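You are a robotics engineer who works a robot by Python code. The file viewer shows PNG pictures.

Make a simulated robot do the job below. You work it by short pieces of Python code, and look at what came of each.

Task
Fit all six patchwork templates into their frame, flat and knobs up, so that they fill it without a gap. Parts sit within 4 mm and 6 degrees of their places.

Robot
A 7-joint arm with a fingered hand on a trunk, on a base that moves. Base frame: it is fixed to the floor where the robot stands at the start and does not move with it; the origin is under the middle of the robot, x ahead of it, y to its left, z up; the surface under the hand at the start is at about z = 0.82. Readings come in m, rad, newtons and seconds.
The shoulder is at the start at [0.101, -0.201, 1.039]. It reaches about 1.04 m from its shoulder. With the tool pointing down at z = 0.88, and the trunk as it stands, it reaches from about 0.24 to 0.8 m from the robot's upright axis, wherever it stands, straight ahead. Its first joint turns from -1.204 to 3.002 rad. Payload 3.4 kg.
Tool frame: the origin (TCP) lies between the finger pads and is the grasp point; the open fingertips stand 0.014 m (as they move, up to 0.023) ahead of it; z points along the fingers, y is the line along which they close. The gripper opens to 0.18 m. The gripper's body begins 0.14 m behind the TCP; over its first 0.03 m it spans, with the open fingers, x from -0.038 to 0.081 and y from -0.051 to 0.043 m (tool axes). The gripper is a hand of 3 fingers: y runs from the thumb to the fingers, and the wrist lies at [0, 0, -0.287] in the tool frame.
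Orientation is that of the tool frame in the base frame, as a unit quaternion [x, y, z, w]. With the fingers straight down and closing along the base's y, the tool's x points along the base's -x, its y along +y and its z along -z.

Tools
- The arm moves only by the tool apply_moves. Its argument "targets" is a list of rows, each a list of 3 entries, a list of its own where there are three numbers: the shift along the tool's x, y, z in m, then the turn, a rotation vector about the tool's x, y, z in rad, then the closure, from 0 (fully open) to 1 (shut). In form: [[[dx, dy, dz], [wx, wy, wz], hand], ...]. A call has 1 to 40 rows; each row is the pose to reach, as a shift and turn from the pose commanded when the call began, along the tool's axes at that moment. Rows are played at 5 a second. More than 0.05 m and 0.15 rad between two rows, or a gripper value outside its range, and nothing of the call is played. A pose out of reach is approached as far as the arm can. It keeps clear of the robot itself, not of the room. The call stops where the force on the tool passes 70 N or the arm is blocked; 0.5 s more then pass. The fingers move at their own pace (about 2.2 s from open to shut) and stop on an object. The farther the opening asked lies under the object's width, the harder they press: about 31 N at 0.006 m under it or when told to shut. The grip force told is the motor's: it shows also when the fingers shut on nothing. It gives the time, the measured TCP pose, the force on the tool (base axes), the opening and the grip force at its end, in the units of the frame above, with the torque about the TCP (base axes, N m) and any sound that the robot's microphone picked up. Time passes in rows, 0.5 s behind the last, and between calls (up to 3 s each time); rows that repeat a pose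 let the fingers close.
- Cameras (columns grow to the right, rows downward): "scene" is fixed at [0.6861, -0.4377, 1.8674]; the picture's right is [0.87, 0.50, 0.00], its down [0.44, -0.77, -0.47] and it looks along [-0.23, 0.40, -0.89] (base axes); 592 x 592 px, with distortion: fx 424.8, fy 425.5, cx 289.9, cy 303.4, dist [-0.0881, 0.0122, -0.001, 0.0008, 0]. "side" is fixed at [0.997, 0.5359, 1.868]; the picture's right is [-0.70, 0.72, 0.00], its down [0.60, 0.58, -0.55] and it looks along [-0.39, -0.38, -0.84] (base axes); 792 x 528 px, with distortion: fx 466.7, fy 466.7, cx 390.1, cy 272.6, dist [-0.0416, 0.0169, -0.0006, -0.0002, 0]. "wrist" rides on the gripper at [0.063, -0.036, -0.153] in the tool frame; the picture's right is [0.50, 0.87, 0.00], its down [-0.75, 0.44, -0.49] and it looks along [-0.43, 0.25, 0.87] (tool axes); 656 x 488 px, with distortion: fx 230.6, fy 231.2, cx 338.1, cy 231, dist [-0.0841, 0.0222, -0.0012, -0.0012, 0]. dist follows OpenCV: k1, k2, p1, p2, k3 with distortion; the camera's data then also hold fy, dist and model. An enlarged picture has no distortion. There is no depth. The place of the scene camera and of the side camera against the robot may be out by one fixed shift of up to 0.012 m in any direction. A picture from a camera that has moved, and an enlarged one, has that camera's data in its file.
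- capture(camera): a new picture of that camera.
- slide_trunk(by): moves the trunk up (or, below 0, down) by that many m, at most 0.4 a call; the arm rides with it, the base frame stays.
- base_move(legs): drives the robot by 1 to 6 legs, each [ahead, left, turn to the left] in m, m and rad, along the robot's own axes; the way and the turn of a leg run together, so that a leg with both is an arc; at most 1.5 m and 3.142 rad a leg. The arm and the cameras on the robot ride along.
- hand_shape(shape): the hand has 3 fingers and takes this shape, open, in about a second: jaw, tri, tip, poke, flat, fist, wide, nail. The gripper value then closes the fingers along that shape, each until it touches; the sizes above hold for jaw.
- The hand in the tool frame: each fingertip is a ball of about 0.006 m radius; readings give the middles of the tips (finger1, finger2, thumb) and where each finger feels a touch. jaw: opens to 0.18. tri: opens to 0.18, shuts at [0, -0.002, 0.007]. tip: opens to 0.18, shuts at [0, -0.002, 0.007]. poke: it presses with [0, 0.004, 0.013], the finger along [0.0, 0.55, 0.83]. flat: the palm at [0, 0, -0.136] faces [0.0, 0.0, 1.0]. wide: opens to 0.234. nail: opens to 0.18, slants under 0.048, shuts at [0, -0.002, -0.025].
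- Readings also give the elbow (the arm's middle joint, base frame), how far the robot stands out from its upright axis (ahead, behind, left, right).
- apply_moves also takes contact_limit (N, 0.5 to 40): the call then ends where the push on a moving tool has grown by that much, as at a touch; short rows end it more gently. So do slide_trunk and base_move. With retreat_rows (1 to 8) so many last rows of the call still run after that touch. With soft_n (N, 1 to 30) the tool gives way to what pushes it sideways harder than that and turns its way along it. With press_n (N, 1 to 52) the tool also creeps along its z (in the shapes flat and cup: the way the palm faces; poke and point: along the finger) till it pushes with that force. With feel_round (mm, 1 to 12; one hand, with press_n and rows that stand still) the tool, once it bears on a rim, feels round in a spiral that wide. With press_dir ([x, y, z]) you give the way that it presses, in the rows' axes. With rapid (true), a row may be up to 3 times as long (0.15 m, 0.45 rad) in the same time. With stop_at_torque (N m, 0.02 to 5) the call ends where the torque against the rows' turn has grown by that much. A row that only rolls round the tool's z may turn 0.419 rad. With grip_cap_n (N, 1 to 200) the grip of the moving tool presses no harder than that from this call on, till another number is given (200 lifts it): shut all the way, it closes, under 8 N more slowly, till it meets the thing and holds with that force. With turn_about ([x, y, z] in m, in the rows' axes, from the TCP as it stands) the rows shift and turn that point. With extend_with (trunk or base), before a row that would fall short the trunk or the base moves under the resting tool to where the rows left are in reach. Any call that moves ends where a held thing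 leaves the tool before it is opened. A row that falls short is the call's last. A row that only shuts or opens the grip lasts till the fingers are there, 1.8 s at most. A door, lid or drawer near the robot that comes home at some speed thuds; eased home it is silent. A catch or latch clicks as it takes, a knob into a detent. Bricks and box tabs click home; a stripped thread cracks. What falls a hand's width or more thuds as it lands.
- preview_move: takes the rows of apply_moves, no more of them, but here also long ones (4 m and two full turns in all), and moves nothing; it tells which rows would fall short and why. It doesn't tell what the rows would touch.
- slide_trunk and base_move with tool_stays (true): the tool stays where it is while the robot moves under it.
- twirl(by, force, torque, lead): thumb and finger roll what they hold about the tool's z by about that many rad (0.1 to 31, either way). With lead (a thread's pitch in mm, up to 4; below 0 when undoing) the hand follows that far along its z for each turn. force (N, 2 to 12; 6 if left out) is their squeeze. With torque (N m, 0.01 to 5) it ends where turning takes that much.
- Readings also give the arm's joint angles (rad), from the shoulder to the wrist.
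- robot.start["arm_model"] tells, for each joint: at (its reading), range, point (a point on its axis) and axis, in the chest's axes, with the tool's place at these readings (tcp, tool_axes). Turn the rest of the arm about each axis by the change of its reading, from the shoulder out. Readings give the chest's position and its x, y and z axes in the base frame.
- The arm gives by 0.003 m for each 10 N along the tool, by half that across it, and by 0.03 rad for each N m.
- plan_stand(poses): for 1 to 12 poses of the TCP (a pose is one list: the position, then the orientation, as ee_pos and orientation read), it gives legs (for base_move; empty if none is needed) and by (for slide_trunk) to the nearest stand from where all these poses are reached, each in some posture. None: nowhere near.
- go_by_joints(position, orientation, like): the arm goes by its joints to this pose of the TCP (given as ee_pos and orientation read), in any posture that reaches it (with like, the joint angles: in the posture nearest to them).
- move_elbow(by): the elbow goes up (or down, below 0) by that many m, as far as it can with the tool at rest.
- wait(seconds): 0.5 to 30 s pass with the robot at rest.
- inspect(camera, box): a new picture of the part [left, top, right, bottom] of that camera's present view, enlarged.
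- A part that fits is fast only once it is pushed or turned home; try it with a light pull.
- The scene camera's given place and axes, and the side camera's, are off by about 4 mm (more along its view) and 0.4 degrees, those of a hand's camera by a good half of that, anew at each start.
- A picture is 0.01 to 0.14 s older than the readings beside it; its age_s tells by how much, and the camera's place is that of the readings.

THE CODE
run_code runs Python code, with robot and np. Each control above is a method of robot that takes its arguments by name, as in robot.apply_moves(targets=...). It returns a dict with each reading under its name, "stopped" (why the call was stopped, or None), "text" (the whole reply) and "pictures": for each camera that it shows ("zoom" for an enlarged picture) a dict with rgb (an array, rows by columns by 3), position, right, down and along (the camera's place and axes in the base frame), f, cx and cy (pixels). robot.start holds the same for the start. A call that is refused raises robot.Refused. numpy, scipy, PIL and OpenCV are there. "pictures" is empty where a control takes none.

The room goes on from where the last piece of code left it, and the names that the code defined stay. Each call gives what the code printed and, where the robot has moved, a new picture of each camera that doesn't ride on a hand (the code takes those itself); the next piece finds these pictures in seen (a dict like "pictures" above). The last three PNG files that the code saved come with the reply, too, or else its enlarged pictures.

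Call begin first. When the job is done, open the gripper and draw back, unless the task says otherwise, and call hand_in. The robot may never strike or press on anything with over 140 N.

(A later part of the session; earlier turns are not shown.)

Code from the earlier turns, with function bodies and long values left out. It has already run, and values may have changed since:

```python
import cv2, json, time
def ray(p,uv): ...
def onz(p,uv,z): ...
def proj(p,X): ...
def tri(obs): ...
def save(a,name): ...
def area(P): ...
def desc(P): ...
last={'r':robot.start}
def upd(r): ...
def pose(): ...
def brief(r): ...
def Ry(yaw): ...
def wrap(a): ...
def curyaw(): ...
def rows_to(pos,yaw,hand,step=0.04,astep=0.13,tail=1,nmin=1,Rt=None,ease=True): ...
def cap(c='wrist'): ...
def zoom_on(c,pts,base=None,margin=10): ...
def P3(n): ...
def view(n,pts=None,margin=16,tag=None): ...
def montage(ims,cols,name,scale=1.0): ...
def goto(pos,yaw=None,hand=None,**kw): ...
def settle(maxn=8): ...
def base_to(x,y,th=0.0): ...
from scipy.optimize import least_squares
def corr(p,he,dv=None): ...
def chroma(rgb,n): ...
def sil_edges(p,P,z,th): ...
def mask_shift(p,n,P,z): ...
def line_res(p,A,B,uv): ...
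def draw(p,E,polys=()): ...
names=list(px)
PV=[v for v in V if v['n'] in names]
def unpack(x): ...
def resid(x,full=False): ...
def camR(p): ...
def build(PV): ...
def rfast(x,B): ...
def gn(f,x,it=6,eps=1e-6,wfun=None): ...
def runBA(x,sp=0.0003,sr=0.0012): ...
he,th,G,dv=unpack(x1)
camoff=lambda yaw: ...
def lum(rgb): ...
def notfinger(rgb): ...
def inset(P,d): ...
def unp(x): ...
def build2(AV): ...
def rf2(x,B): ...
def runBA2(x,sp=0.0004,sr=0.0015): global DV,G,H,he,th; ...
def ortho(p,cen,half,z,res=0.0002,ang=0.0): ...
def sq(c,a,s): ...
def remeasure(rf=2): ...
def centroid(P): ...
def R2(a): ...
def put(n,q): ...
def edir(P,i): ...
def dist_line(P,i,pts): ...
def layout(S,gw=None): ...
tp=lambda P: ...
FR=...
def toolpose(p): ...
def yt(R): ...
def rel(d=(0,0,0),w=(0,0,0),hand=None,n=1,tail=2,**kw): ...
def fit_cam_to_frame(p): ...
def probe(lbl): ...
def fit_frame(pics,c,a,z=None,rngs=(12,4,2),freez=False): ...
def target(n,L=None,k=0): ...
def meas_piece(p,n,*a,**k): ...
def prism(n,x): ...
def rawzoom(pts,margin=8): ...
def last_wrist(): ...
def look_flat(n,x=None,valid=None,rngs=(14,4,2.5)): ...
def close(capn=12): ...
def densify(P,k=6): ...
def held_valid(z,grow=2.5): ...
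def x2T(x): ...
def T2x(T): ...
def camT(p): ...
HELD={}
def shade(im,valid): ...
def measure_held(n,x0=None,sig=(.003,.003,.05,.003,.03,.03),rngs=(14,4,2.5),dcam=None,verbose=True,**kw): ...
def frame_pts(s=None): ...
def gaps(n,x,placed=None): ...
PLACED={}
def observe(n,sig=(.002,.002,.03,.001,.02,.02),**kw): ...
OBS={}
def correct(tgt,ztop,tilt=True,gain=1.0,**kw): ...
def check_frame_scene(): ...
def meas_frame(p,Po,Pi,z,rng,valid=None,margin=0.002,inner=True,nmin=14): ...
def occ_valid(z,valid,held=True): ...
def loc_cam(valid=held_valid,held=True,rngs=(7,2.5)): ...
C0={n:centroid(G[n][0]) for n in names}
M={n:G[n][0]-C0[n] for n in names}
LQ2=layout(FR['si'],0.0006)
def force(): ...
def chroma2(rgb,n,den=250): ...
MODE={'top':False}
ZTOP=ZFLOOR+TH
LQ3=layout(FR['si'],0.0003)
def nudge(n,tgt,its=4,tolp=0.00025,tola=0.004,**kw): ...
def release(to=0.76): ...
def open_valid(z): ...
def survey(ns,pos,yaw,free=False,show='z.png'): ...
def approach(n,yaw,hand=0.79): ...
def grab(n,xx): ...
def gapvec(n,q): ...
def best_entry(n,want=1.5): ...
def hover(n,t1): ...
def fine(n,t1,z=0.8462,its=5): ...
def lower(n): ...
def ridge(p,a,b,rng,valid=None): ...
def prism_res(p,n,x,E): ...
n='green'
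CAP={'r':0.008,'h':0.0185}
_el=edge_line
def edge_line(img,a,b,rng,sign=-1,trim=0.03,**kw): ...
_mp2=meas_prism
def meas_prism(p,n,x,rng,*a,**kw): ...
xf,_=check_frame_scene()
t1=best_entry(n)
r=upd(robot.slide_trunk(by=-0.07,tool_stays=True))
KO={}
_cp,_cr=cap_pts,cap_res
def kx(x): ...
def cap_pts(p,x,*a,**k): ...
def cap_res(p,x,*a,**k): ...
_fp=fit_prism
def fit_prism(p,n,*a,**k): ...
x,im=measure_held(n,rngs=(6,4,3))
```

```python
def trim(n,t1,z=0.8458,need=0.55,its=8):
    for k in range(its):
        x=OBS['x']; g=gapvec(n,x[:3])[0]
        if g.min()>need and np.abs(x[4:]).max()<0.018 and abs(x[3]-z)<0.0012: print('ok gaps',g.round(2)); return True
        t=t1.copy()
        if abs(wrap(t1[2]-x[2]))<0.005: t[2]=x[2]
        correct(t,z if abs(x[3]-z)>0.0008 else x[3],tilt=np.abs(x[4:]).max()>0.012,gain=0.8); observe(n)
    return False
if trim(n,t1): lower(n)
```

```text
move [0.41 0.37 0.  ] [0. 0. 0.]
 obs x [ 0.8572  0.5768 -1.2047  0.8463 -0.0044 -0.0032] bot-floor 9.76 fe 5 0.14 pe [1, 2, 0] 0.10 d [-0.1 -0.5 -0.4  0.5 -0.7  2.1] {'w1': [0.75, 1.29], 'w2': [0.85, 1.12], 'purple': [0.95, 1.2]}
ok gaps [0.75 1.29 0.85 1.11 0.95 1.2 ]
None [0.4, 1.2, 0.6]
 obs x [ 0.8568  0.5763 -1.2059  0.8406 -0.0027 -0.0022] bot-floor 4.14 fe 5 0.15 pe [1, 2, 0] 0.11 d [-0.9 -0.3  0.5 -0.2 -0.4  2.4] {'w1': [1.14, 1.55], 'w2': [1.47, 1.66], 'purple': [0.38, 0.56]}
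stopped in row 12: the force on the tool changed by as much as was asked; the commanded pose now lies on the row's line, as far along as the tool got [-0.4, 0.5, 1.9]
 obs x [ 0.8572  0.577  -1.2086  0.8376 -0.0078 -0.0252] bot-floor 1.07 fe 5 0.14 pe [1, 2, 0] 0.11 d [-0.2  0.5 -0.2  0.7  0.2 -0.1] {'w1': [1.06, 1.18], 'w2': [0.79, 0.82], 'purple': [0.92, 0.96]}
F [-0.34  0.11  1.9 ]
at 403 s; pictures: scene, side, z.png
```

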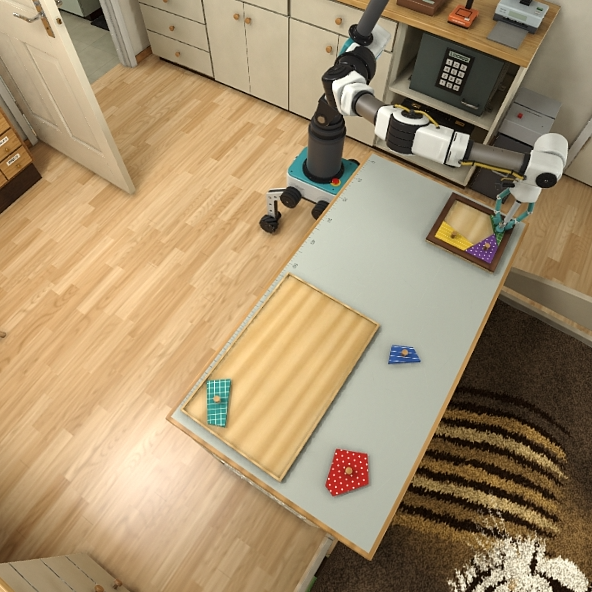

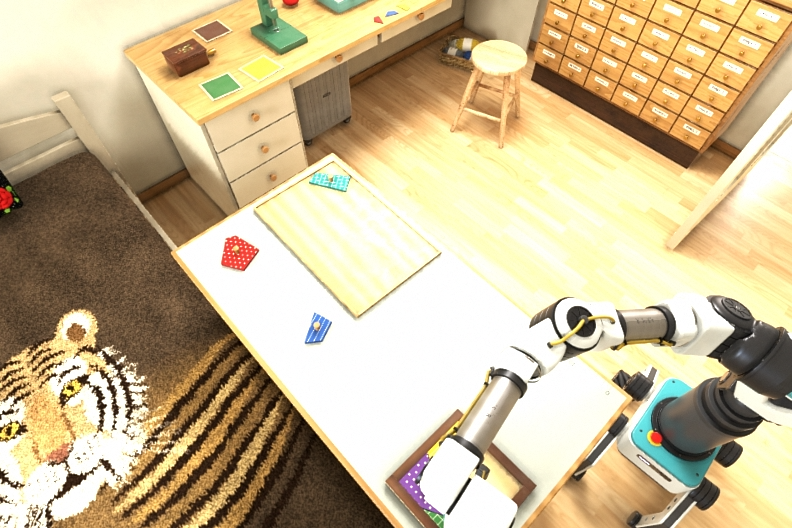

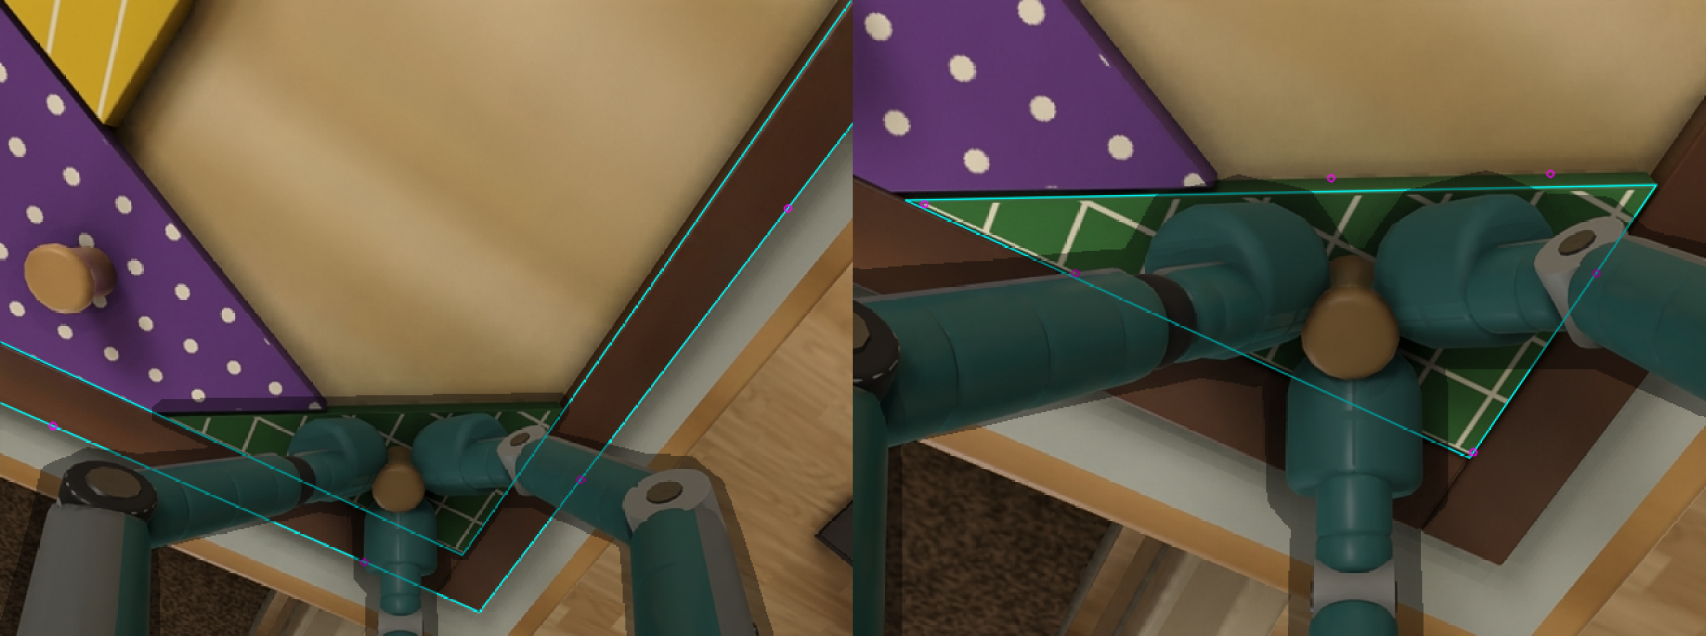

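```python
tg=target(n,LQ3); nudge(n,tg,2,tolp=0.0003,tola=0.006)
PLACED[n]=OBS['x'].copy(); release()
USECAP=False
o=survey(['yellow','purple','green'],[0.80,0.54,0.92],1.05,show='z.png'); o1=o
o=survey(['yellow','purple','green'],[0.80,0.54,0.92],2.62,show='z2.png')
for k in o: PLACED[k]=(o[k]+o1[k])/2
print({k:gaps(k,PLACED[k]) for k in PLACED})
USECAP=True
```

```text
nudge [0.9  0.48] -1.4
 F [-1.1, -0.99, 1.92]
 obs x [ 0.8579  0.5772 -1.2138  0.8374 -0.0081 -0.0231] bot-floor 0.85 fe 5 0.11 pe [1, 2, 2, 0] 0.09 d [-0.7 -0.3 -0.4  0.4 -0.3  1.5] {'w1': [0.72, 0.26], 'w2': [0.65, 0.37], 'purple': [1.55, 1.33]}
 nudge [0.17 0.26] 3.8
 F [-0.74, -2.44, 1.87]
 obs x [ 0.858   0.5771 -1.2132  0.8374 -0.0058 -0.0215] bot-floor 0.94 fe 5 0.13 pe [1, 2, 2, 0] 0.08 d [-0.3  0.8 -1.1  0.6 -0.   3.1] {'w1': [0.61, 0.22], 'w2': [0.69, 0.44], 'purple': [1.6, 1.4]}
{'stopped': None, 'mean force': [-0.15, -0.66, 0.36], 'gripper_width': 0.0437, 'touch': None}
frame edges [0, 1, 2, 3, 1, 3] 0.14 d [ 0.2 -0.1 -0.6 -0.9  0.3  1.3]
yellow [ 0.7399  0.4674  0.5339  0.8365 -0.     -0.    ] [1, 2] res 0.01 moved [-0.16  0.27  0.18]
purple [ 0.8416  0.4758 -1.5171  0.8367  0.     -0.0001] [0, 1, 2, 3] res 0.33 moved [ 0.15 -0.09 -0.75]
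green [ 0.8582  0.5774 -1.209   0.8366  0.0002 -0.0001] [1, 2, 0] res 0.26 moved [0.28 0.29 4.21]
frame edges [0, 2, 3, 0, 2] 0.03 d [-0.9  0.7 -0.3  1.   0.5  0.1]
yellow [0.7417 0.4665 0.5323 0.8366 0.     0.0001] [0, 1, 2] res 1.34 moved [ 1.56 -0.59 -1.39]
purple [ 0.8412  0.4757 -1.5167  0.8366 -0.     -0.    ] [0, 1, 2, 3] res 0.08 moved [-0.21 -0.19 -0.4 ]
green [ 0.8579  0.5771 -1.2105  0.8366  0.     -0.    ] [1, 2, 0] res 0.16 moved [-0.09 -0.01  2.75]
{'yellow': {'w0': [0.24, 0.22], 'w3': [1.4, 1.36], 'purple': [1.15, 1.18]}, 'purple': {'w0': [0.5, 0.43], 'w1': [0.54, 0.49], 'yellow': [1.18, 1.15], 'green': [1.9, 1.88]}, 'green': {'w1': [0.26, 0.25], 'w2': [0.48, 0.43], 'purple': [1.88, 1.9]}}
at 419 s; pictures: scene, side, z.png, z2.png
```

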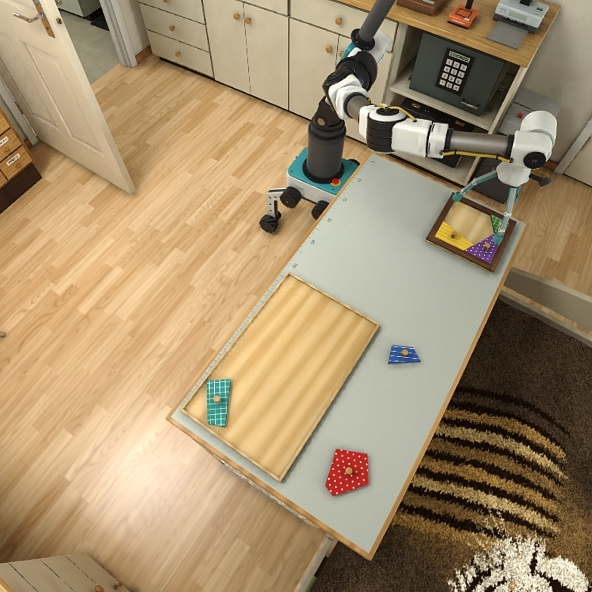

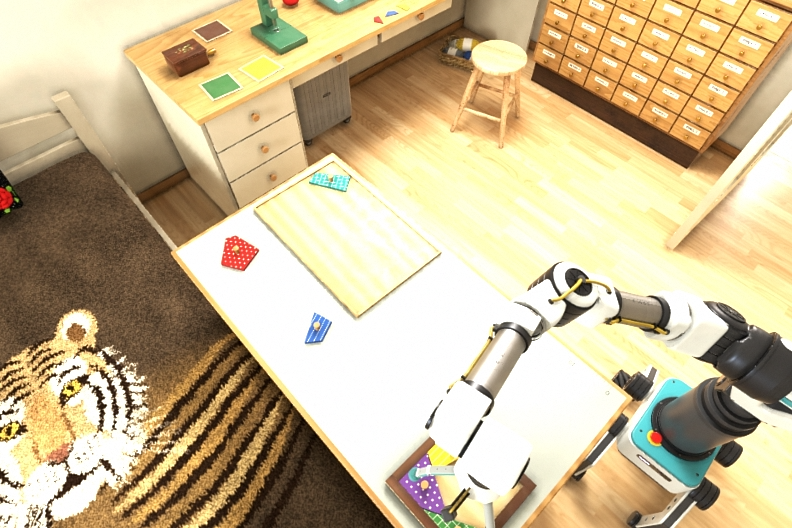

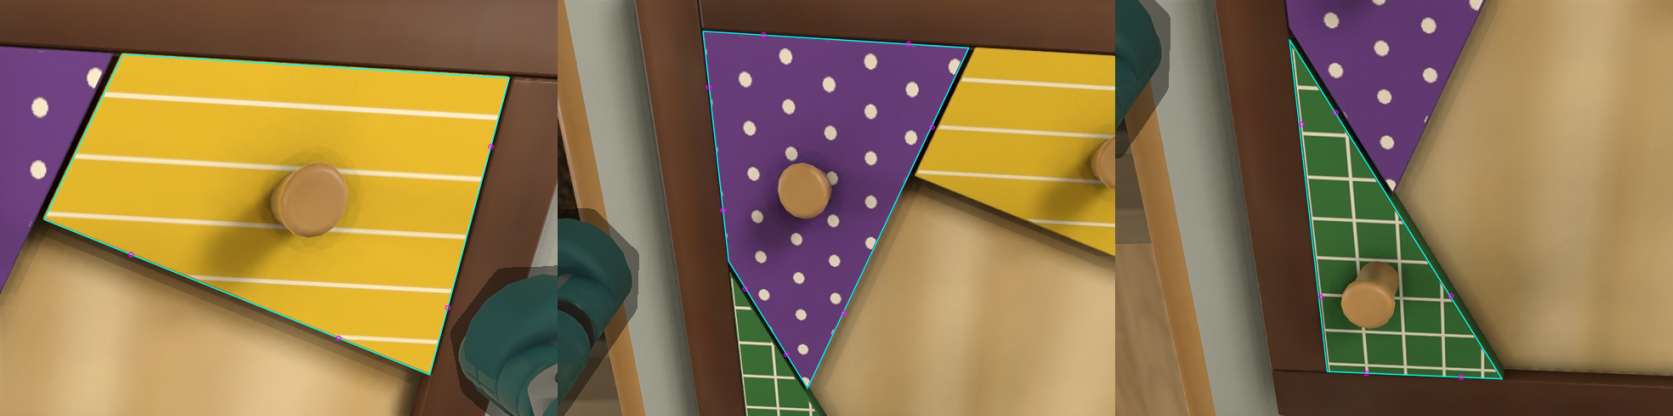

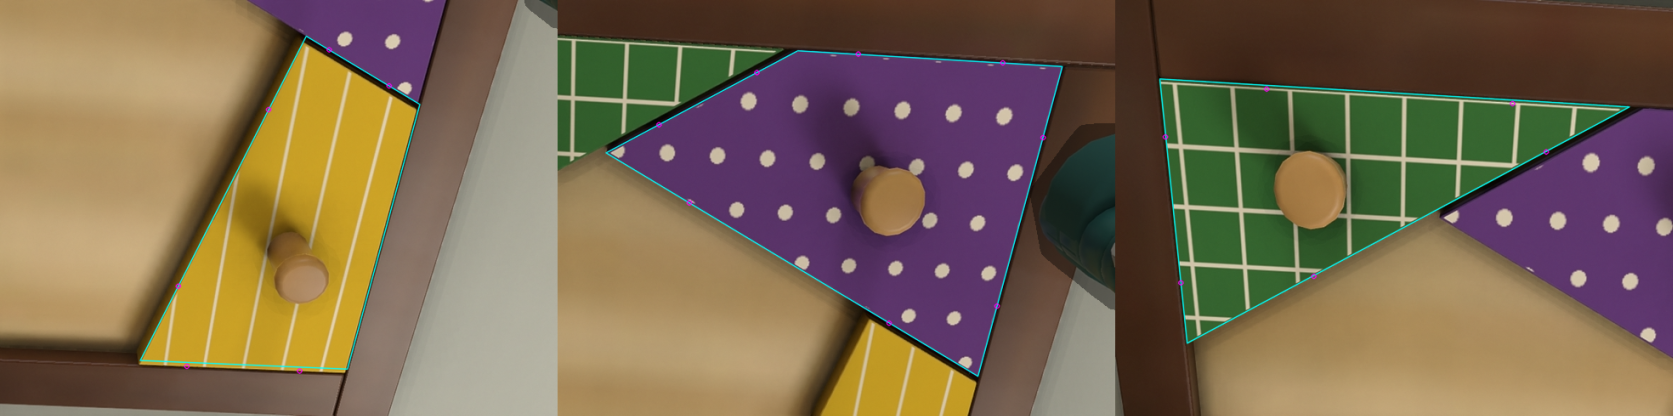

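```python
PLACED['yellow']=np.array([0.7401,0.4670,0.5338,ZTOP,0,0])
_c2=chroma2
def chroma2(rgb,n,den=250):
    c=_c2(rgb,n,den); return np.maximum(c,-0.01) if MODE['top'] else c
n='teal'
goto([0.58,0.58,0.95],3.08,0)
base_to(0.0,0.03)
r=upd(robot.move_elbow(by=0.08)); print(r['elbow'],r['joint angles'],r['chest position'])
USECAP=False
xx=approach(n,3.08)
USECAP=True
grab(n,xx); print(last['r']['elbow'],last['r']['chest position'])
```

```text
base None [0.0104, 0.0232, 0.007] [0.5012, -0.3215, 0.9498] 0.1799
settled 3 [0.0094, 0.0271, 0.006] [0.5013, -0.3182, 0.9496]
[0.1974, -0.4987, 1.1871] [0.225, 2.1, 0.45, 1.822, -1.004, 1.682, -1.065] [0.1217, 0.0215, 0.9941]
teal pose [ 0.4034 -0.2985 -0.0007  0.8334  0.      0.0001] edges [0, 1, 2, 3] res 0.01 rel tool [ -0.52  -1.82 -54.21]
{'stopped': None, 'time': 440.5, 'ee_pos': [0.4021, -0.3004, 0.8508], 'orientation': [0.999, -0.033, 0.002, -0.001], 'contact_force': [0.0, -0.9, -0.1], 'gripper_width': 0.0373, 'finger_force': 0.1, 'fingertips': [[0.022, 0.0138, 0.0076], [-0.0201, 0.0121, 0.0063], [0.0002, -0.0252, 0.0071]]}
{'stopped': None, 'contact_force': [0.1, 0.1, 0.6], 'mean force': [0.01, 0.05, 0.03], 'gripper_width': 0.0173, 'finger_force': 12.0, 'fingertips': [[0.0092, 0.0057, 0.0048], [-0.0085, 0.0044, 0.0049], [0.0006, -0.0107, 0.0054]], 'touch': [[0.0056, 0.0035, 0.0046], [-0.005, 0.0029, 0.005], [0.0003, -0.0082, 0.0051]]}
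held teal [ 0.4032 -0.301   0.0543  0.8341  0.0066  0.0044] edges [(0, 0, 34), (1, 1, 262), (2, 0, 50), (3, 0, 106)] res 0.04 sd [0.05 0.04 1.16 0.09 1.9  1.89]
held teal [ 0.4014 -0.3021  0.0422  0.9068  0.002   0.0004] edges [(0, 0, 33), (1, 1, 259), (2, 0, 50), (3, 0, 112)] res 0.05 sd [0.05 0.04 1.17 0.09 1.93 1.91]
[0.1533, -0.5371, 1.1155] [0.1213, 0.0213, 0.9942]
at 447 s; pictures: scene, side, a.png, z.png
```

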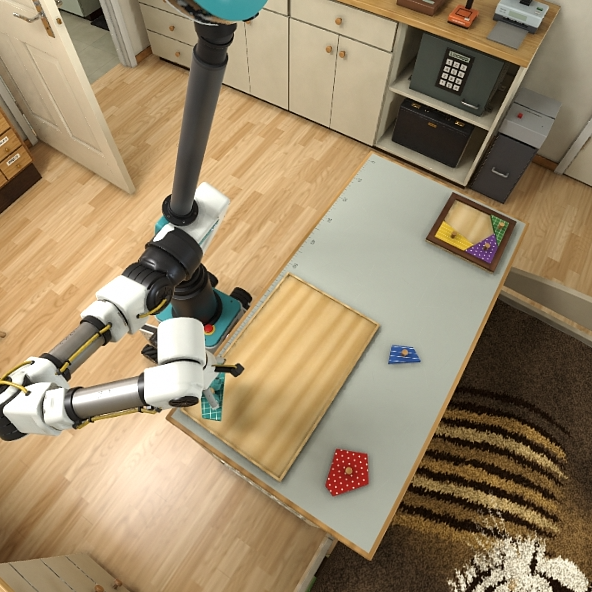

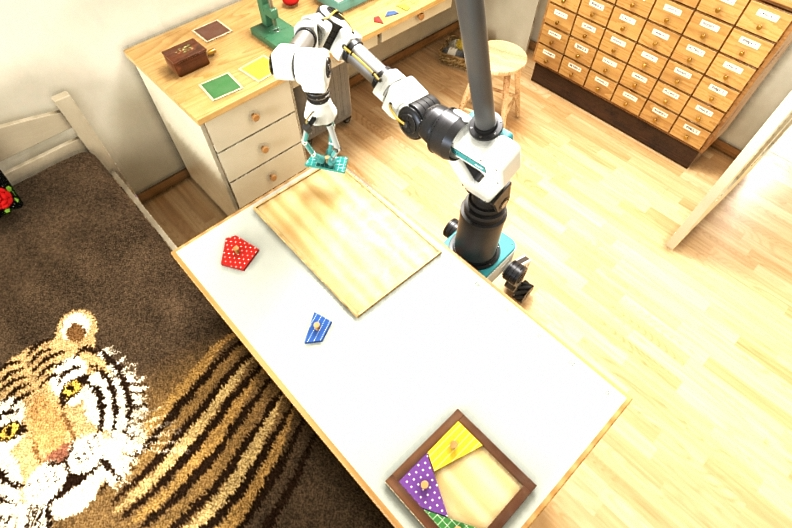

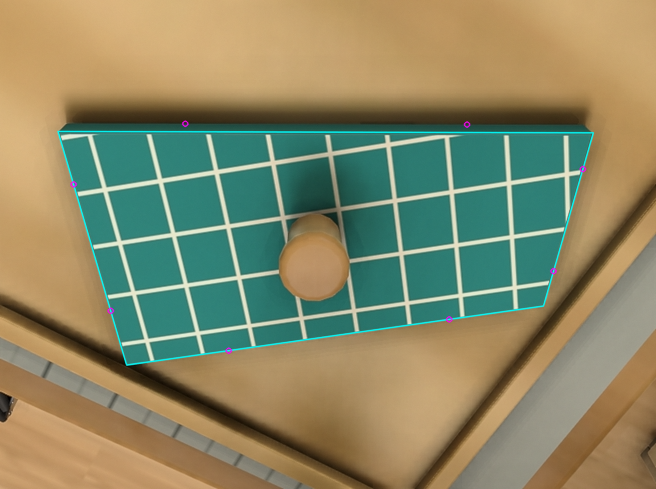

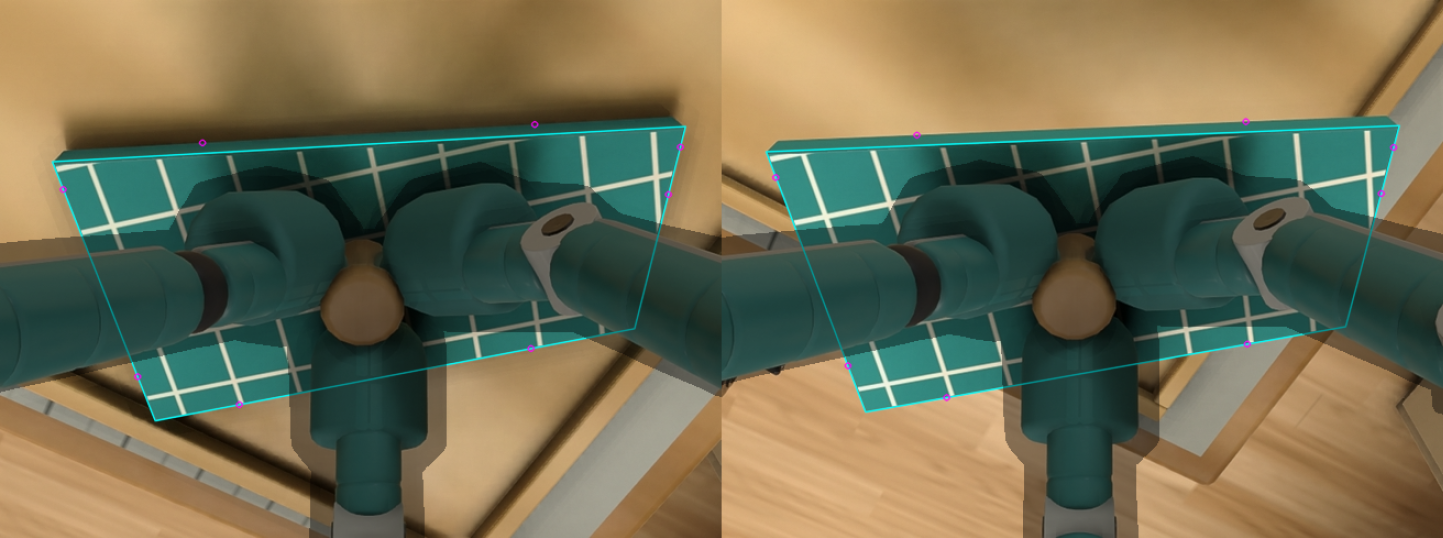

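```python
goto([0.54,-0.33,0.935],2.6,1.0,step=0.02,astep=0.08)
base_to(0.085,0.91)
x,im=measure_held(n,rngs=(12,6,4,3)); HELD['T']=HELD['Tnew']
xf,_=check_frame_scene(); assert np.linalg.norm(xf[:2]-FR['c'])<0.001
t1=best_entry(n); hover(n,t1); ok=trim(n,t1,need=0.65); print(ok); montage(OBS['ims'],2,'z.png',1.3)
```

```text
base None [0.0843, 0.9034, 0.005] [0.617, 0.5465, 0.9336] 0.0171
settled 2 [0.0843, 0.9034, 0.005] [0.6179, 0.5479, 0.9349]
held teal [ 0.618   0.5495 -0.4435  0.9172 -0.019  -0.0087] edges [(0, 0, 34), (1, 1, 262), (2, 0, 51), (3, 0, 114)] res 0.05 sd [0.05 0.03 1.19 0.09 1.69 2.12]
frame by scene: shift mm [ 0.23 -0.  ] mrad -0.8 3
entry [ 0.7282  0.5644 -0.665 ] [2.19 2.27 5.27 5.4  2.23 2.25]
held teal [ 0.7315  0.5655 -0.642   0.8766 -0.016  -0.0087] edges [(0, 0, 36), (1, 1, 257), (1, 0, 204), (2, 0, 51), (3, 0, 109)] res 0.24 sd [0.05 0.03 1.09 0.09 1.62 2.13]
 move [ -3.21  -1.36 -26.15] [ 16.    8.7 -23.1]
 obs x [ 0.7262  0.5641 -0.662   0.8499 -0.0029  0.0091] bot-floor 13.39 fe 5 0.13 pe [0, 1, 1, 2, 3] 0.23 d [-0.1  0.2  0.1  0.7 -0.4 -0.2] {'w2': [2.52, 2.79], 'w3': [3.12, 3.59], 'yellow': [1.21, 1.37]}
 move [ 1.6   0.28 -4.1 ] [ 0. -0.  0.]
 obs x [ 0.7279  0.5639 -0.6628  0.8458 -0.0047  0.0076] bot-floor 9.29 fe 5 0.11 pe [0, 1, 2, 3] 0.08 d [ 0.   0.  -1.1  0.5  0.8 -1.1] {'w2': [2.67, 2.88], 'w3': [4.86, 5.23], 'yellow': [1.59, 1.71]}
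ok gaps [2.67 2.88 4.86 5.23 1.59 1.71]
True
at 463 s; pictures: scene, side, z.png
```

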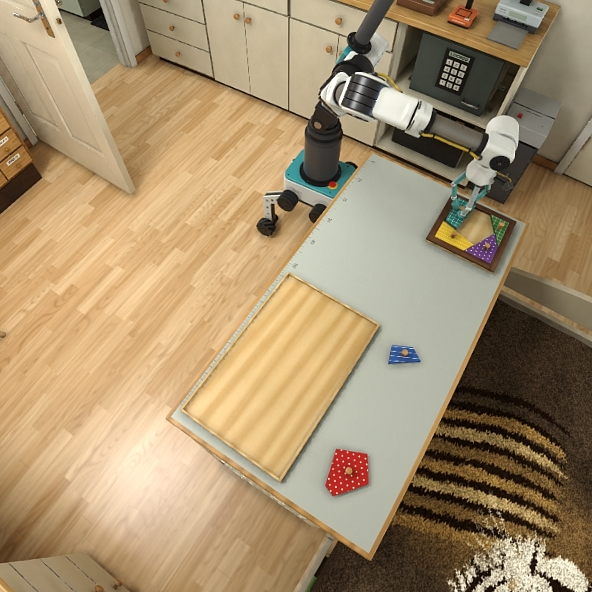

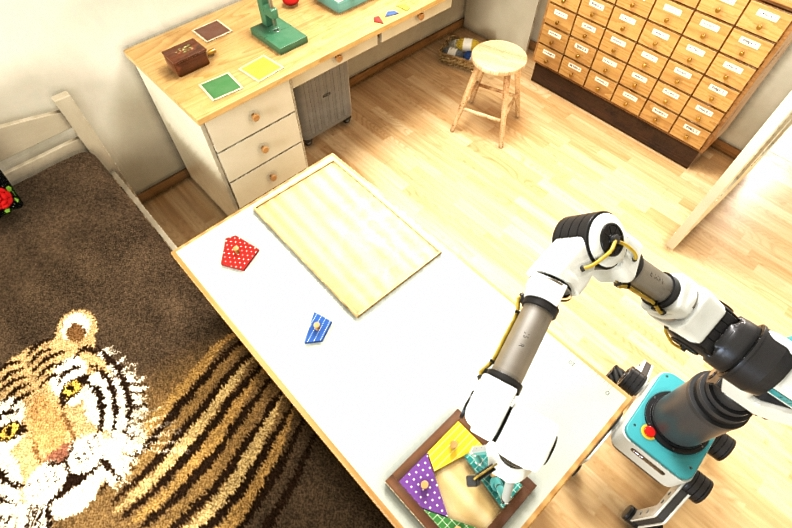

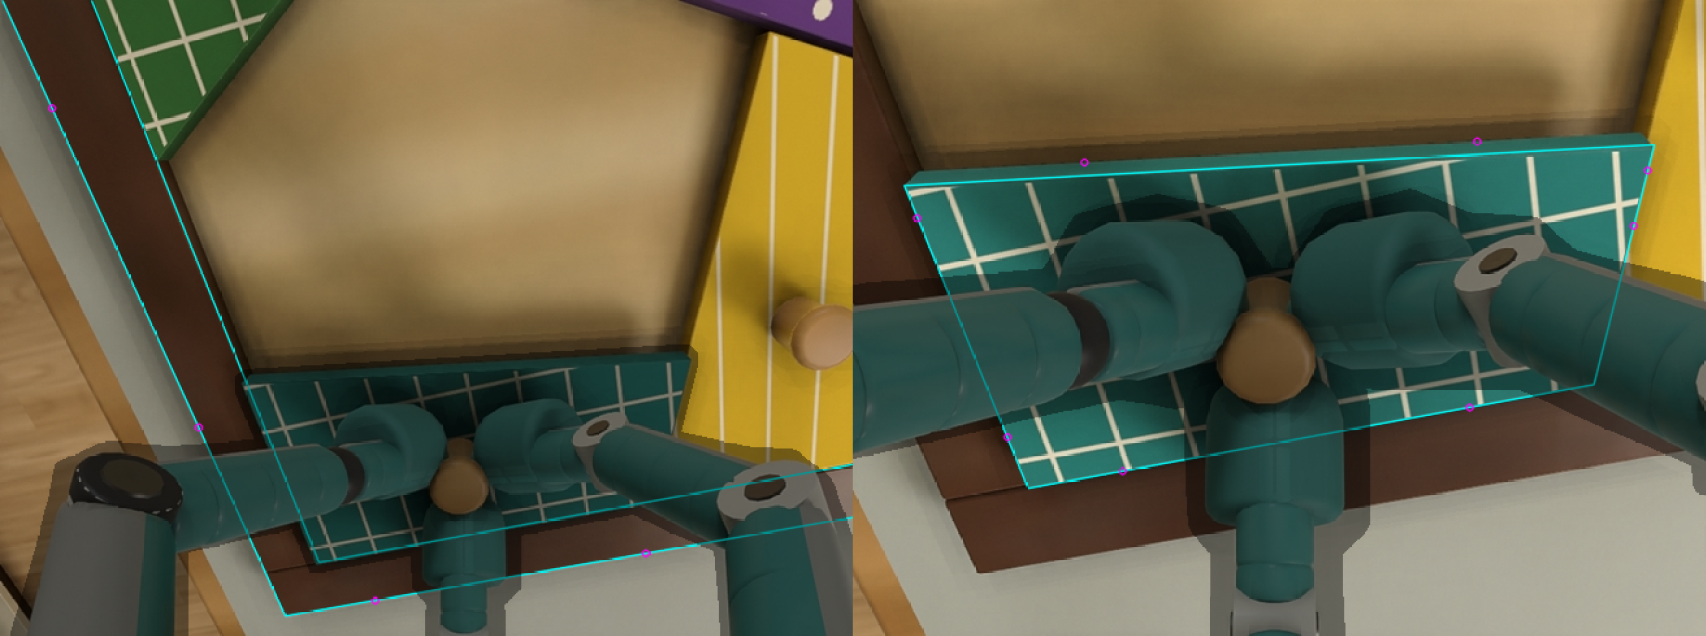

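```python
def sink(n,above=0.002):
    r=rel((0,0,-(OBS['x'][3]-ZTOP-above)),n=8,tail=1,contact_limit=2.5); print(r['stopped'],r['contact_force']); x=observe(n)
    return not r['stopped'] and np.abs(x[4:]).max()<0.035
def setdown(n):
    r=rel((0,0,-(OBS['x'][3]-ZTOP+0.0008)),n=6,tail=2,contact_limit=2.5); print(r['stopped'],r['contact_force']); observe(n); print('F',force())
if sink(n):
    nudge(n,target(n,LQ2),3,tolp=0.0004,tola=0.006); setdown(n)
montage(OBS['ims'],2,'z.png',1.3)
```

```text
None [0.1, -0.5, 1.5]
 obs x [ 0.7284  0.5636 -0.6688  0.839  -0.0097  0.0232] bot-floor 2.51 fe 5 0.17 pe [1, 2, 3] 0.08 d [-0.6  0.1  0.4  0.7  0.6  0.9] {'w2': [3.13, 2.97], 'w3': [5.66, 5.4], 'yellow': [1.57, 1.42]}
 nudge [-4.85  2.53] 2.5
 F [-0.28, 0.07, -0.03]
 obs x [ 0.7236  0.5663 -0.6673  0.8388 -0.0105  0.0232] bot-floor 2.30 fe 5 0.20 pe [0, 1, 2, 3] 0.05 d [ 0.9  0.6 -0.9  1.4 -0.2  1.4] {'w2': [0.59, 0.52], 'w3': [0.68, 0.59], 'yellow': [2.51, 2.43]}
stopped in row 8: the force on the tool changed by as much as was asked; the commanded pose now lies on the row's line, as far along as the tool got [-0.8, 0.1, 0.8]
 obs x [ 0.7237  0.5664 -0.6641  0.8365 -0.0028  0.0072] bot-floor 0.01 fe 5 0.21 pe [0, 1, 2, 3] 0.07 d [ 0.8 -0.2  0.1  1.1 -0.2  1. ] {'w2': [0.41, 0.54], 'w3': [0.62, 0.86], 'yellow': [2.56, 2.63]}
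F [-0.69 -0.22  1.68]
at 469 s; pictures: scene, side, z.png
```

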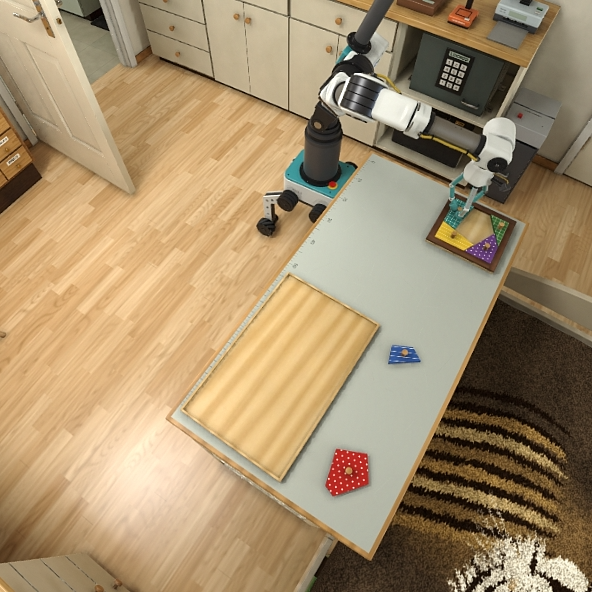

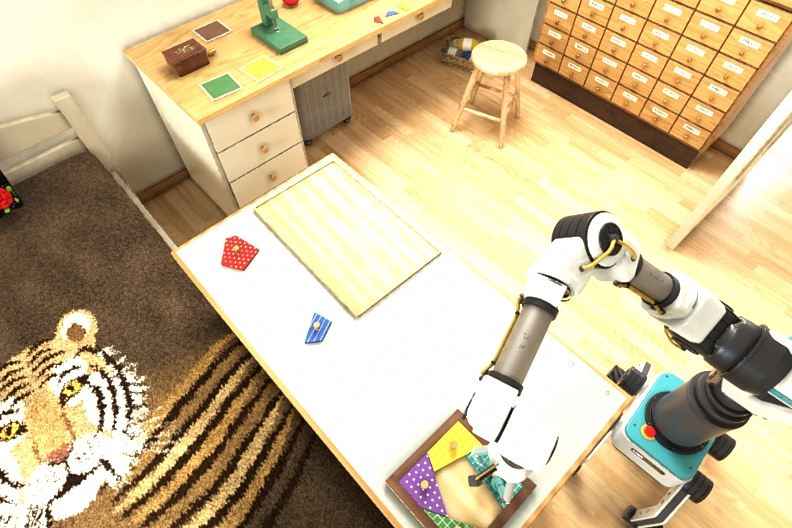

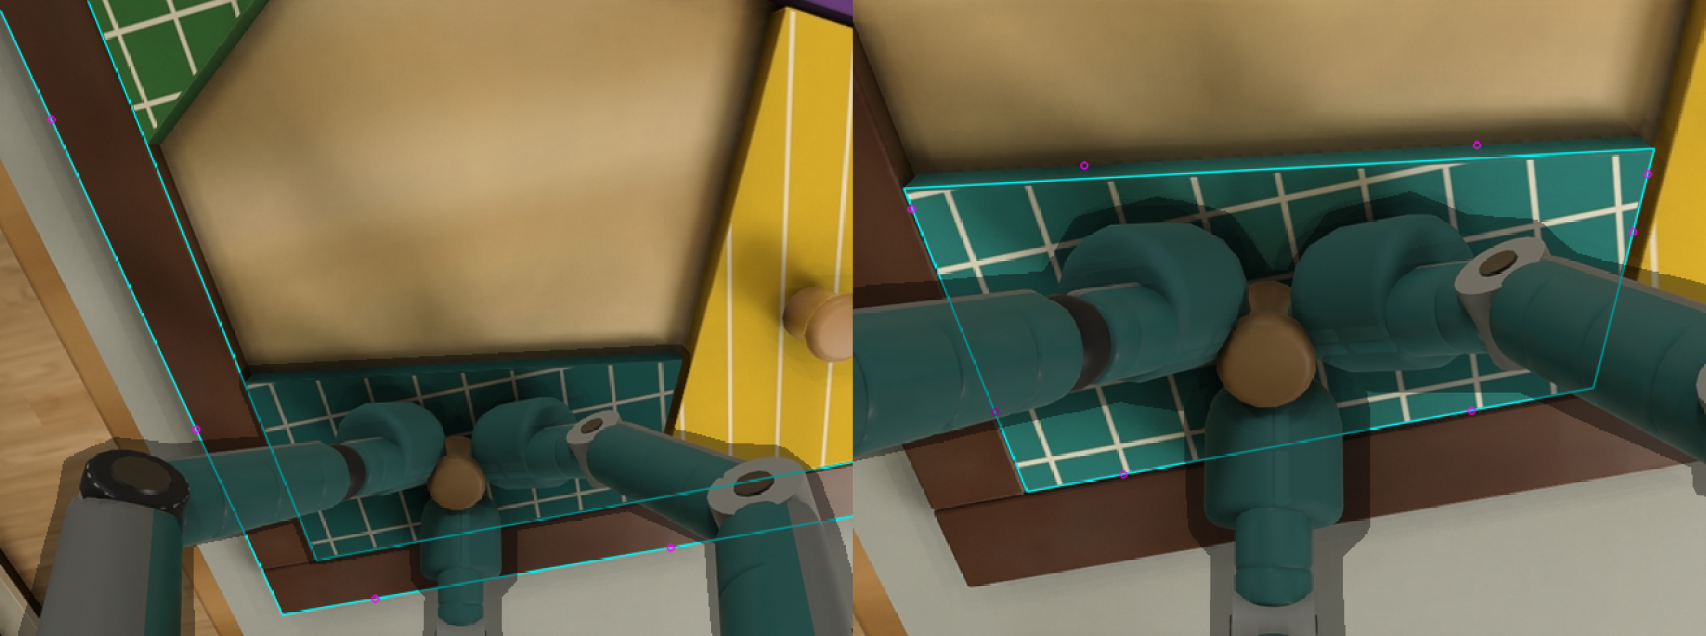

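```python
PLACED[n]=OBS['x'].copy(); release()
USECAP=False
o=survey(['teal','green','yellow'],[0.77,0.55,0.925],4.0,show='z2.png')
for k in ('teal',): PLACED[k]=o[k]
print({k:gaps(k,PLACED[k]) for k in PLACED})
n='blue'
goto([0.70,0.56,0.95],1.67,0)
base_to(0.06,0.38)
xx=approach(n,1.67)
USECAP=True
grab(n,xx); print(last['r']['elbow'],last['r']['chest position'])
```

```text
{'stopped': None, 'mean force': [-0.02, -0.13, 0.44], 'gripper_width': 0.0433, 'touch': None}
frame edges [0, 1, 2, 3, 1, 2, 3] 0.06 d [-0.3  0.3  0.1  0.7  0.3  0.3]
teal [ 0.7239  0.5663 -0.6665  0.8366  0.      0.0001] [0, 1, 2, 3] res 0.23 moved [ 0.24 -0.12 -2.37]
green [ 0.8579  0.5771 -1.1952  0.8366 -0.     -0.0001] [1, 2, 0] res 0.65 moved [-0.2  -0.19 14.57]
yellow [ 0.7402  0.467   0.5329  0.8366 -0.     -0.    ] [0, 1, 2, 3] res 0.08 moved [ 0.12  0.02 -0.91]
{'yellow': {'w0': [0.23, 0.28], 'w3': [0.66, 0.68], 'purple': [1.78, 1.85], 'teal': [2.52, 2.55]}, 'purple': {'w0': [0.5, 0.43], 'w1': [0.54, 0.49], 'yellow': [1.85, 1.78], 'green': [1.9, 1.88]}, 'green': {'w1': [0.26, 0.25], 'w2': [0.48, 0.43], 'purple': [1.88, 1.9]}, 'teal': {'w2': [0.6, 0.59], 'w3': [0.99, 0.97], 'yellow': [2.55, 2.52]}}
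base None [0.0593, 0.3794, -0.005] [0.673, 0.0299, 0.9502] 0.18
settled 1 [0.0592, 0.3798, -0.003] [0.6735, 0.0311, 0.9507]
blue pose [ 0.7546  0.045  -0.0011  0.8273 -0.0001 -0.    ] edges [0, 0, 1, 2, 3] res 0.02 rel tool [ -1.4   -0.48 -55.08]
{'stopped': None, 'time': 499.6, 'ee_pos': [0.754, 0.0462, 0.845], 'orientation': [0.74, -0.672, 0.0, 0.001], 'contact_force': [-0.4, -0.1, 0.7], 'gripper_width': 0.0375, 'finger_force': 0.1, 'fingertips': [[0.0222, 0.0117, 0.0077], [-0.0217, 0.0136, 0.0066], [0.0006, -0.0251, 0.0069]]}
{'stopped': None, 'contact_force': [-0.5, -0.4, 0.4], 'mean force': [-0.08, -0.08, -0.15], 'gripper_width': 0.0169, 'finger_force': 11.5, 'fingertips': [[0.0067, 0.0055, 0.005], [-0.0083, 0.0053, 0.0044], [0.0, -0.0122, 0.0059]], 'touch': [[0.004, 0.0019, 0.0051], [-0.0048, 0.0035, 0.0054], [-0.0015, -0.0079, 0.005]]}
held blue [ 0.7566  0.0462  0.0044  0.8265 -0.0031 -0.0025] edges [(0, 1, 231), (0, 0, 159), (1, 0, 38), (2, 0, 47), (3, 0, 37)] res 0.12 sd [0.04 0.06 1.52 0.14 2.4  2.07]
held blue [ 0.7554  0.0467 -0.004   0.9012 -0.0064  0.0006] edges [(0, 1, 227), (0, 0, 164), (1, 0, 42), (2, 0, 47), (3, 0, 39)] res 0.1 sd [0.04 0.06 1.51 0.14 2.4  2.11]
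[0.4054, -0.0535, 1.2036] [0.1757, 0.3738, 0.9912]
at 506 s; pictures: scene, side, z2.png, a.png, z.png
```

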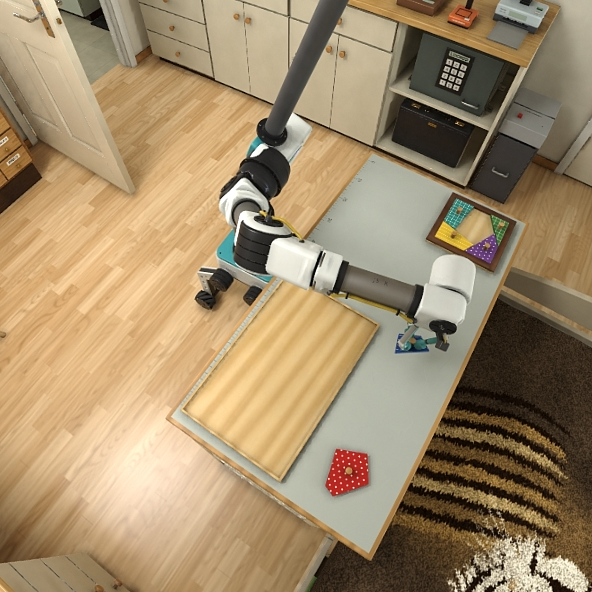

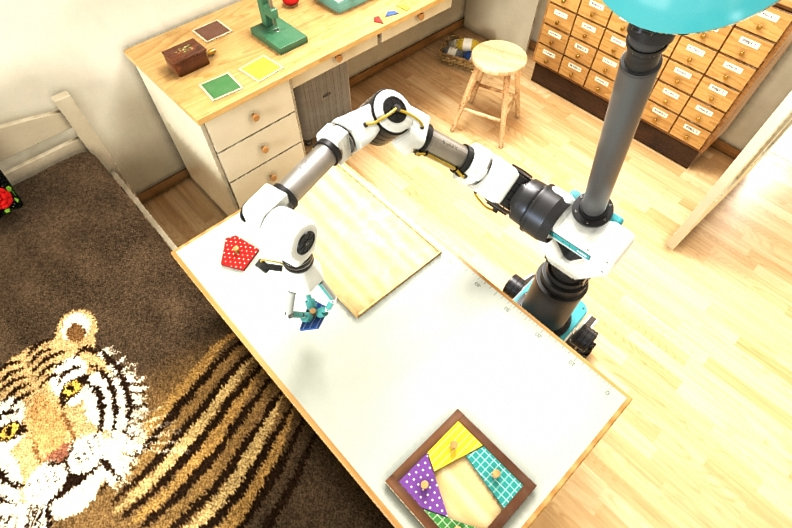

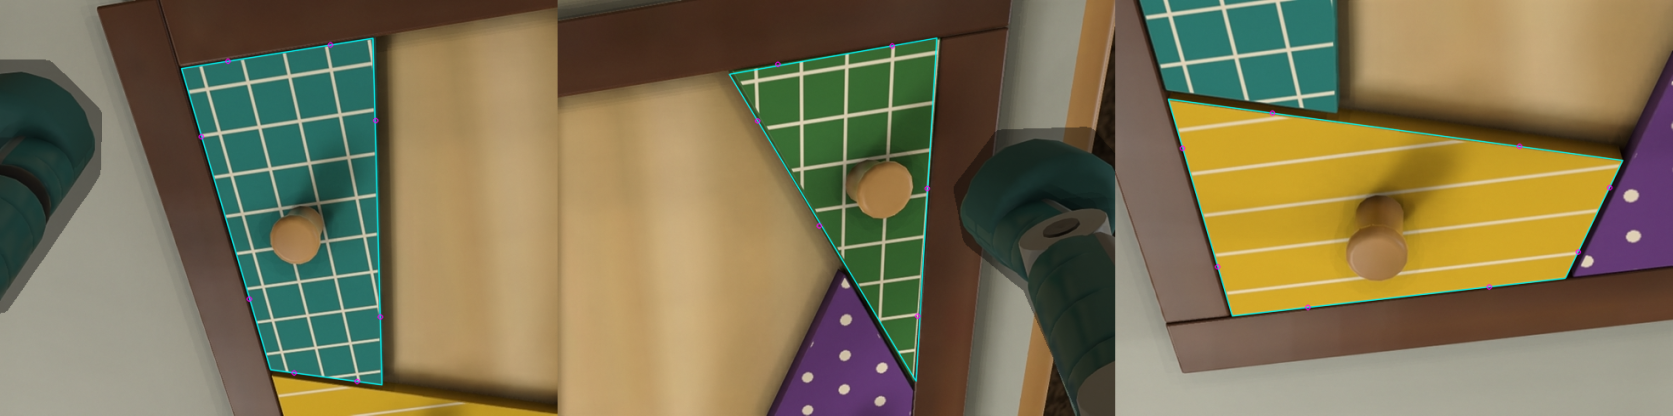

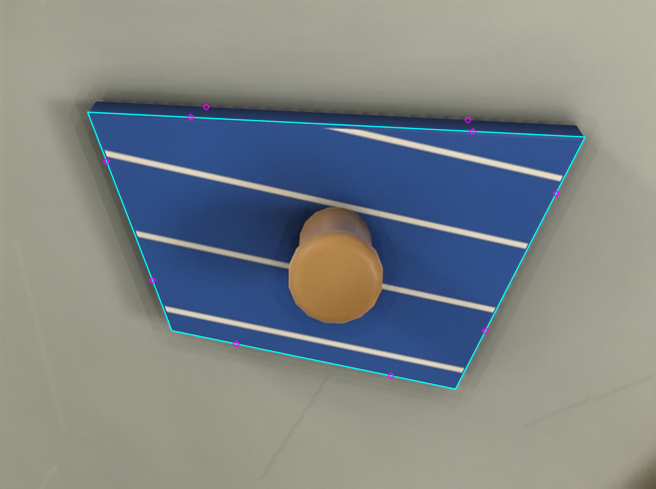

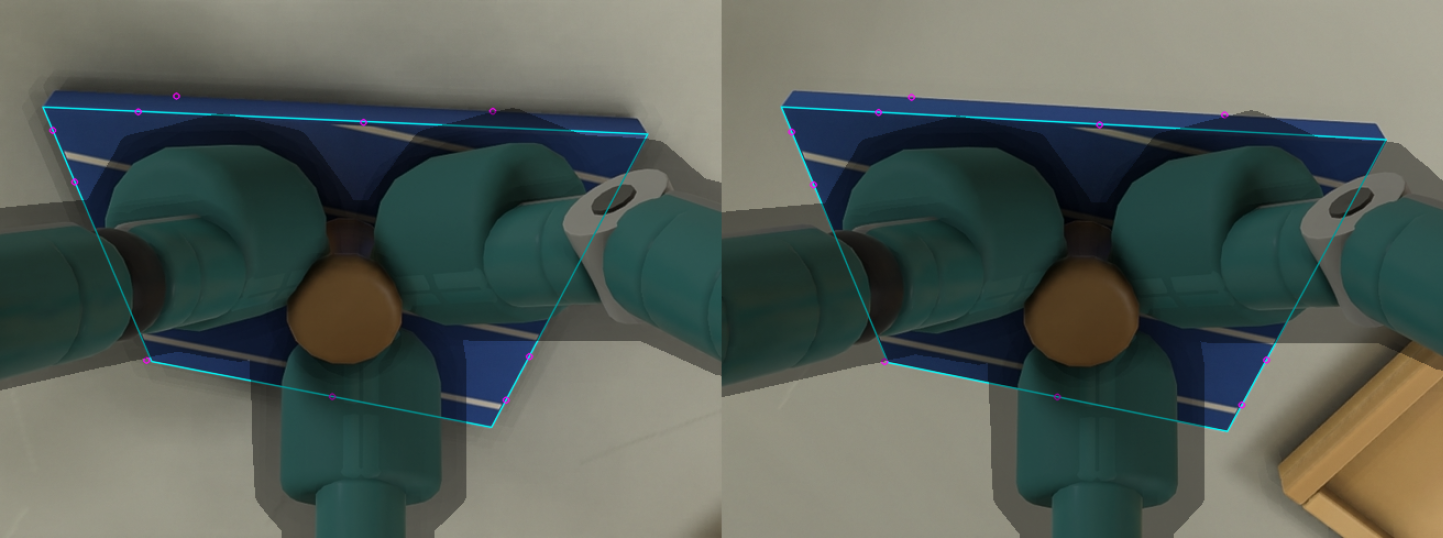

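```python
goto([0.66,0.02,0.935],1.3,1.0,step=0.02,astep=0.08)
base_to(0.085,0.92)
x,im=measure_held(n,rngs=(12,6,4,3)); HELD['T']=HELD['Tnew']
xf,_=check_frame_scene(); assert np.linalg.norm(xf[:2]-FR['c'])<0.001
t1=best_entry(n,1.0); hover(n,t1); ok=trim(n,t1,need=0.9); print(ok); montage(OBS['ims'],2,'z.png',1.3)
```

```text
base None [0.0861, 0.9192, -0.001] [0.684, 0.5563, 0.9341] 0.017
settled 2 [0.0861, 0.9194, -0.001] [0.6841, 0.5594, 0.9341]
held blue [ 0.687   0.5577 -0.3626  0.9165  0.0024 -0.0146] edges [(0, 1, 226), (0, 0, 140), (1, 0, 28), (2, 0, 48), (3, 0, 38)] res 0.12 sd [0.03 0.07 1.51 0.14 2.49 2.03]
frame by scene: shift mm [ 0.22 -0.06] mrad -0.4 3
entry [ 0.7909  0.5903 -0.4449] [2.87 2.88 2.41 2.42 2.34 2.32]
held blue [ 0.7931  0.5897 -0.4524  0.8789  0.0121 -0.0176] edges [(0, 1, 223), (1, 0, 34), (2, 0, 49), (3, 0, 37)] res 0.08 sd [0.03 0.08 1.77 0.16 2.56 2.07]
 move [ -1.94   0.76 -28.32] [-12.1  17.6   7.5]
 obs x [ 0.7894  0.5908 -0.4409  0.8511  0.006  -0.0016] bot-floor 14.63 fe 5 0.10 pe [0, 0, 1, 2, 3] 0.07 d [ 0.5 -0.6 -0.5  0.1 -0.1  1.6] {'w2': [2.27, 2.5], 'green': [3.34, 3.52], 'teal': [0.72, 0.91]}
 move [ 1.17 -0.45 -5.34] [-0.  0.  0.]
 obs x [ 0.7906  0.5904 -0.3575  0.8453  0.0075  0.0178] bot-floor 8.83 fe 5 0.13 pe [0, 0, 1, 2, 3] 0.12 d [ 0.2 -0.8  0.1 -0.2  0.7 -0.2] {'w2': [0.61, 5.45], 'green': [-0.24, 3.32], 'teal': [0.55, 5.14]}
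 move [-0.02  0.18 -0.04] [ -6.  -14.2 -69.9]
 obs x [ 0.7909  0.5903 -0.4397  0.8456 -0.0018  0.0084] bot-floor 9.06 fe 5 0.10 pe [0, 1, 2, 3] 0.20 d [ 0.  -0.5 -1.8  0.2 -0.1  2.9] {'w2': [2.73, 3.02], 'green': [2.18, 2.4], 'teal': [2.3, 2.56]}
ok gaps [2.73 3.02 2.18 2.4  2.3  2.56]
True
at 522 s; pictures: scene, side, z.png
```

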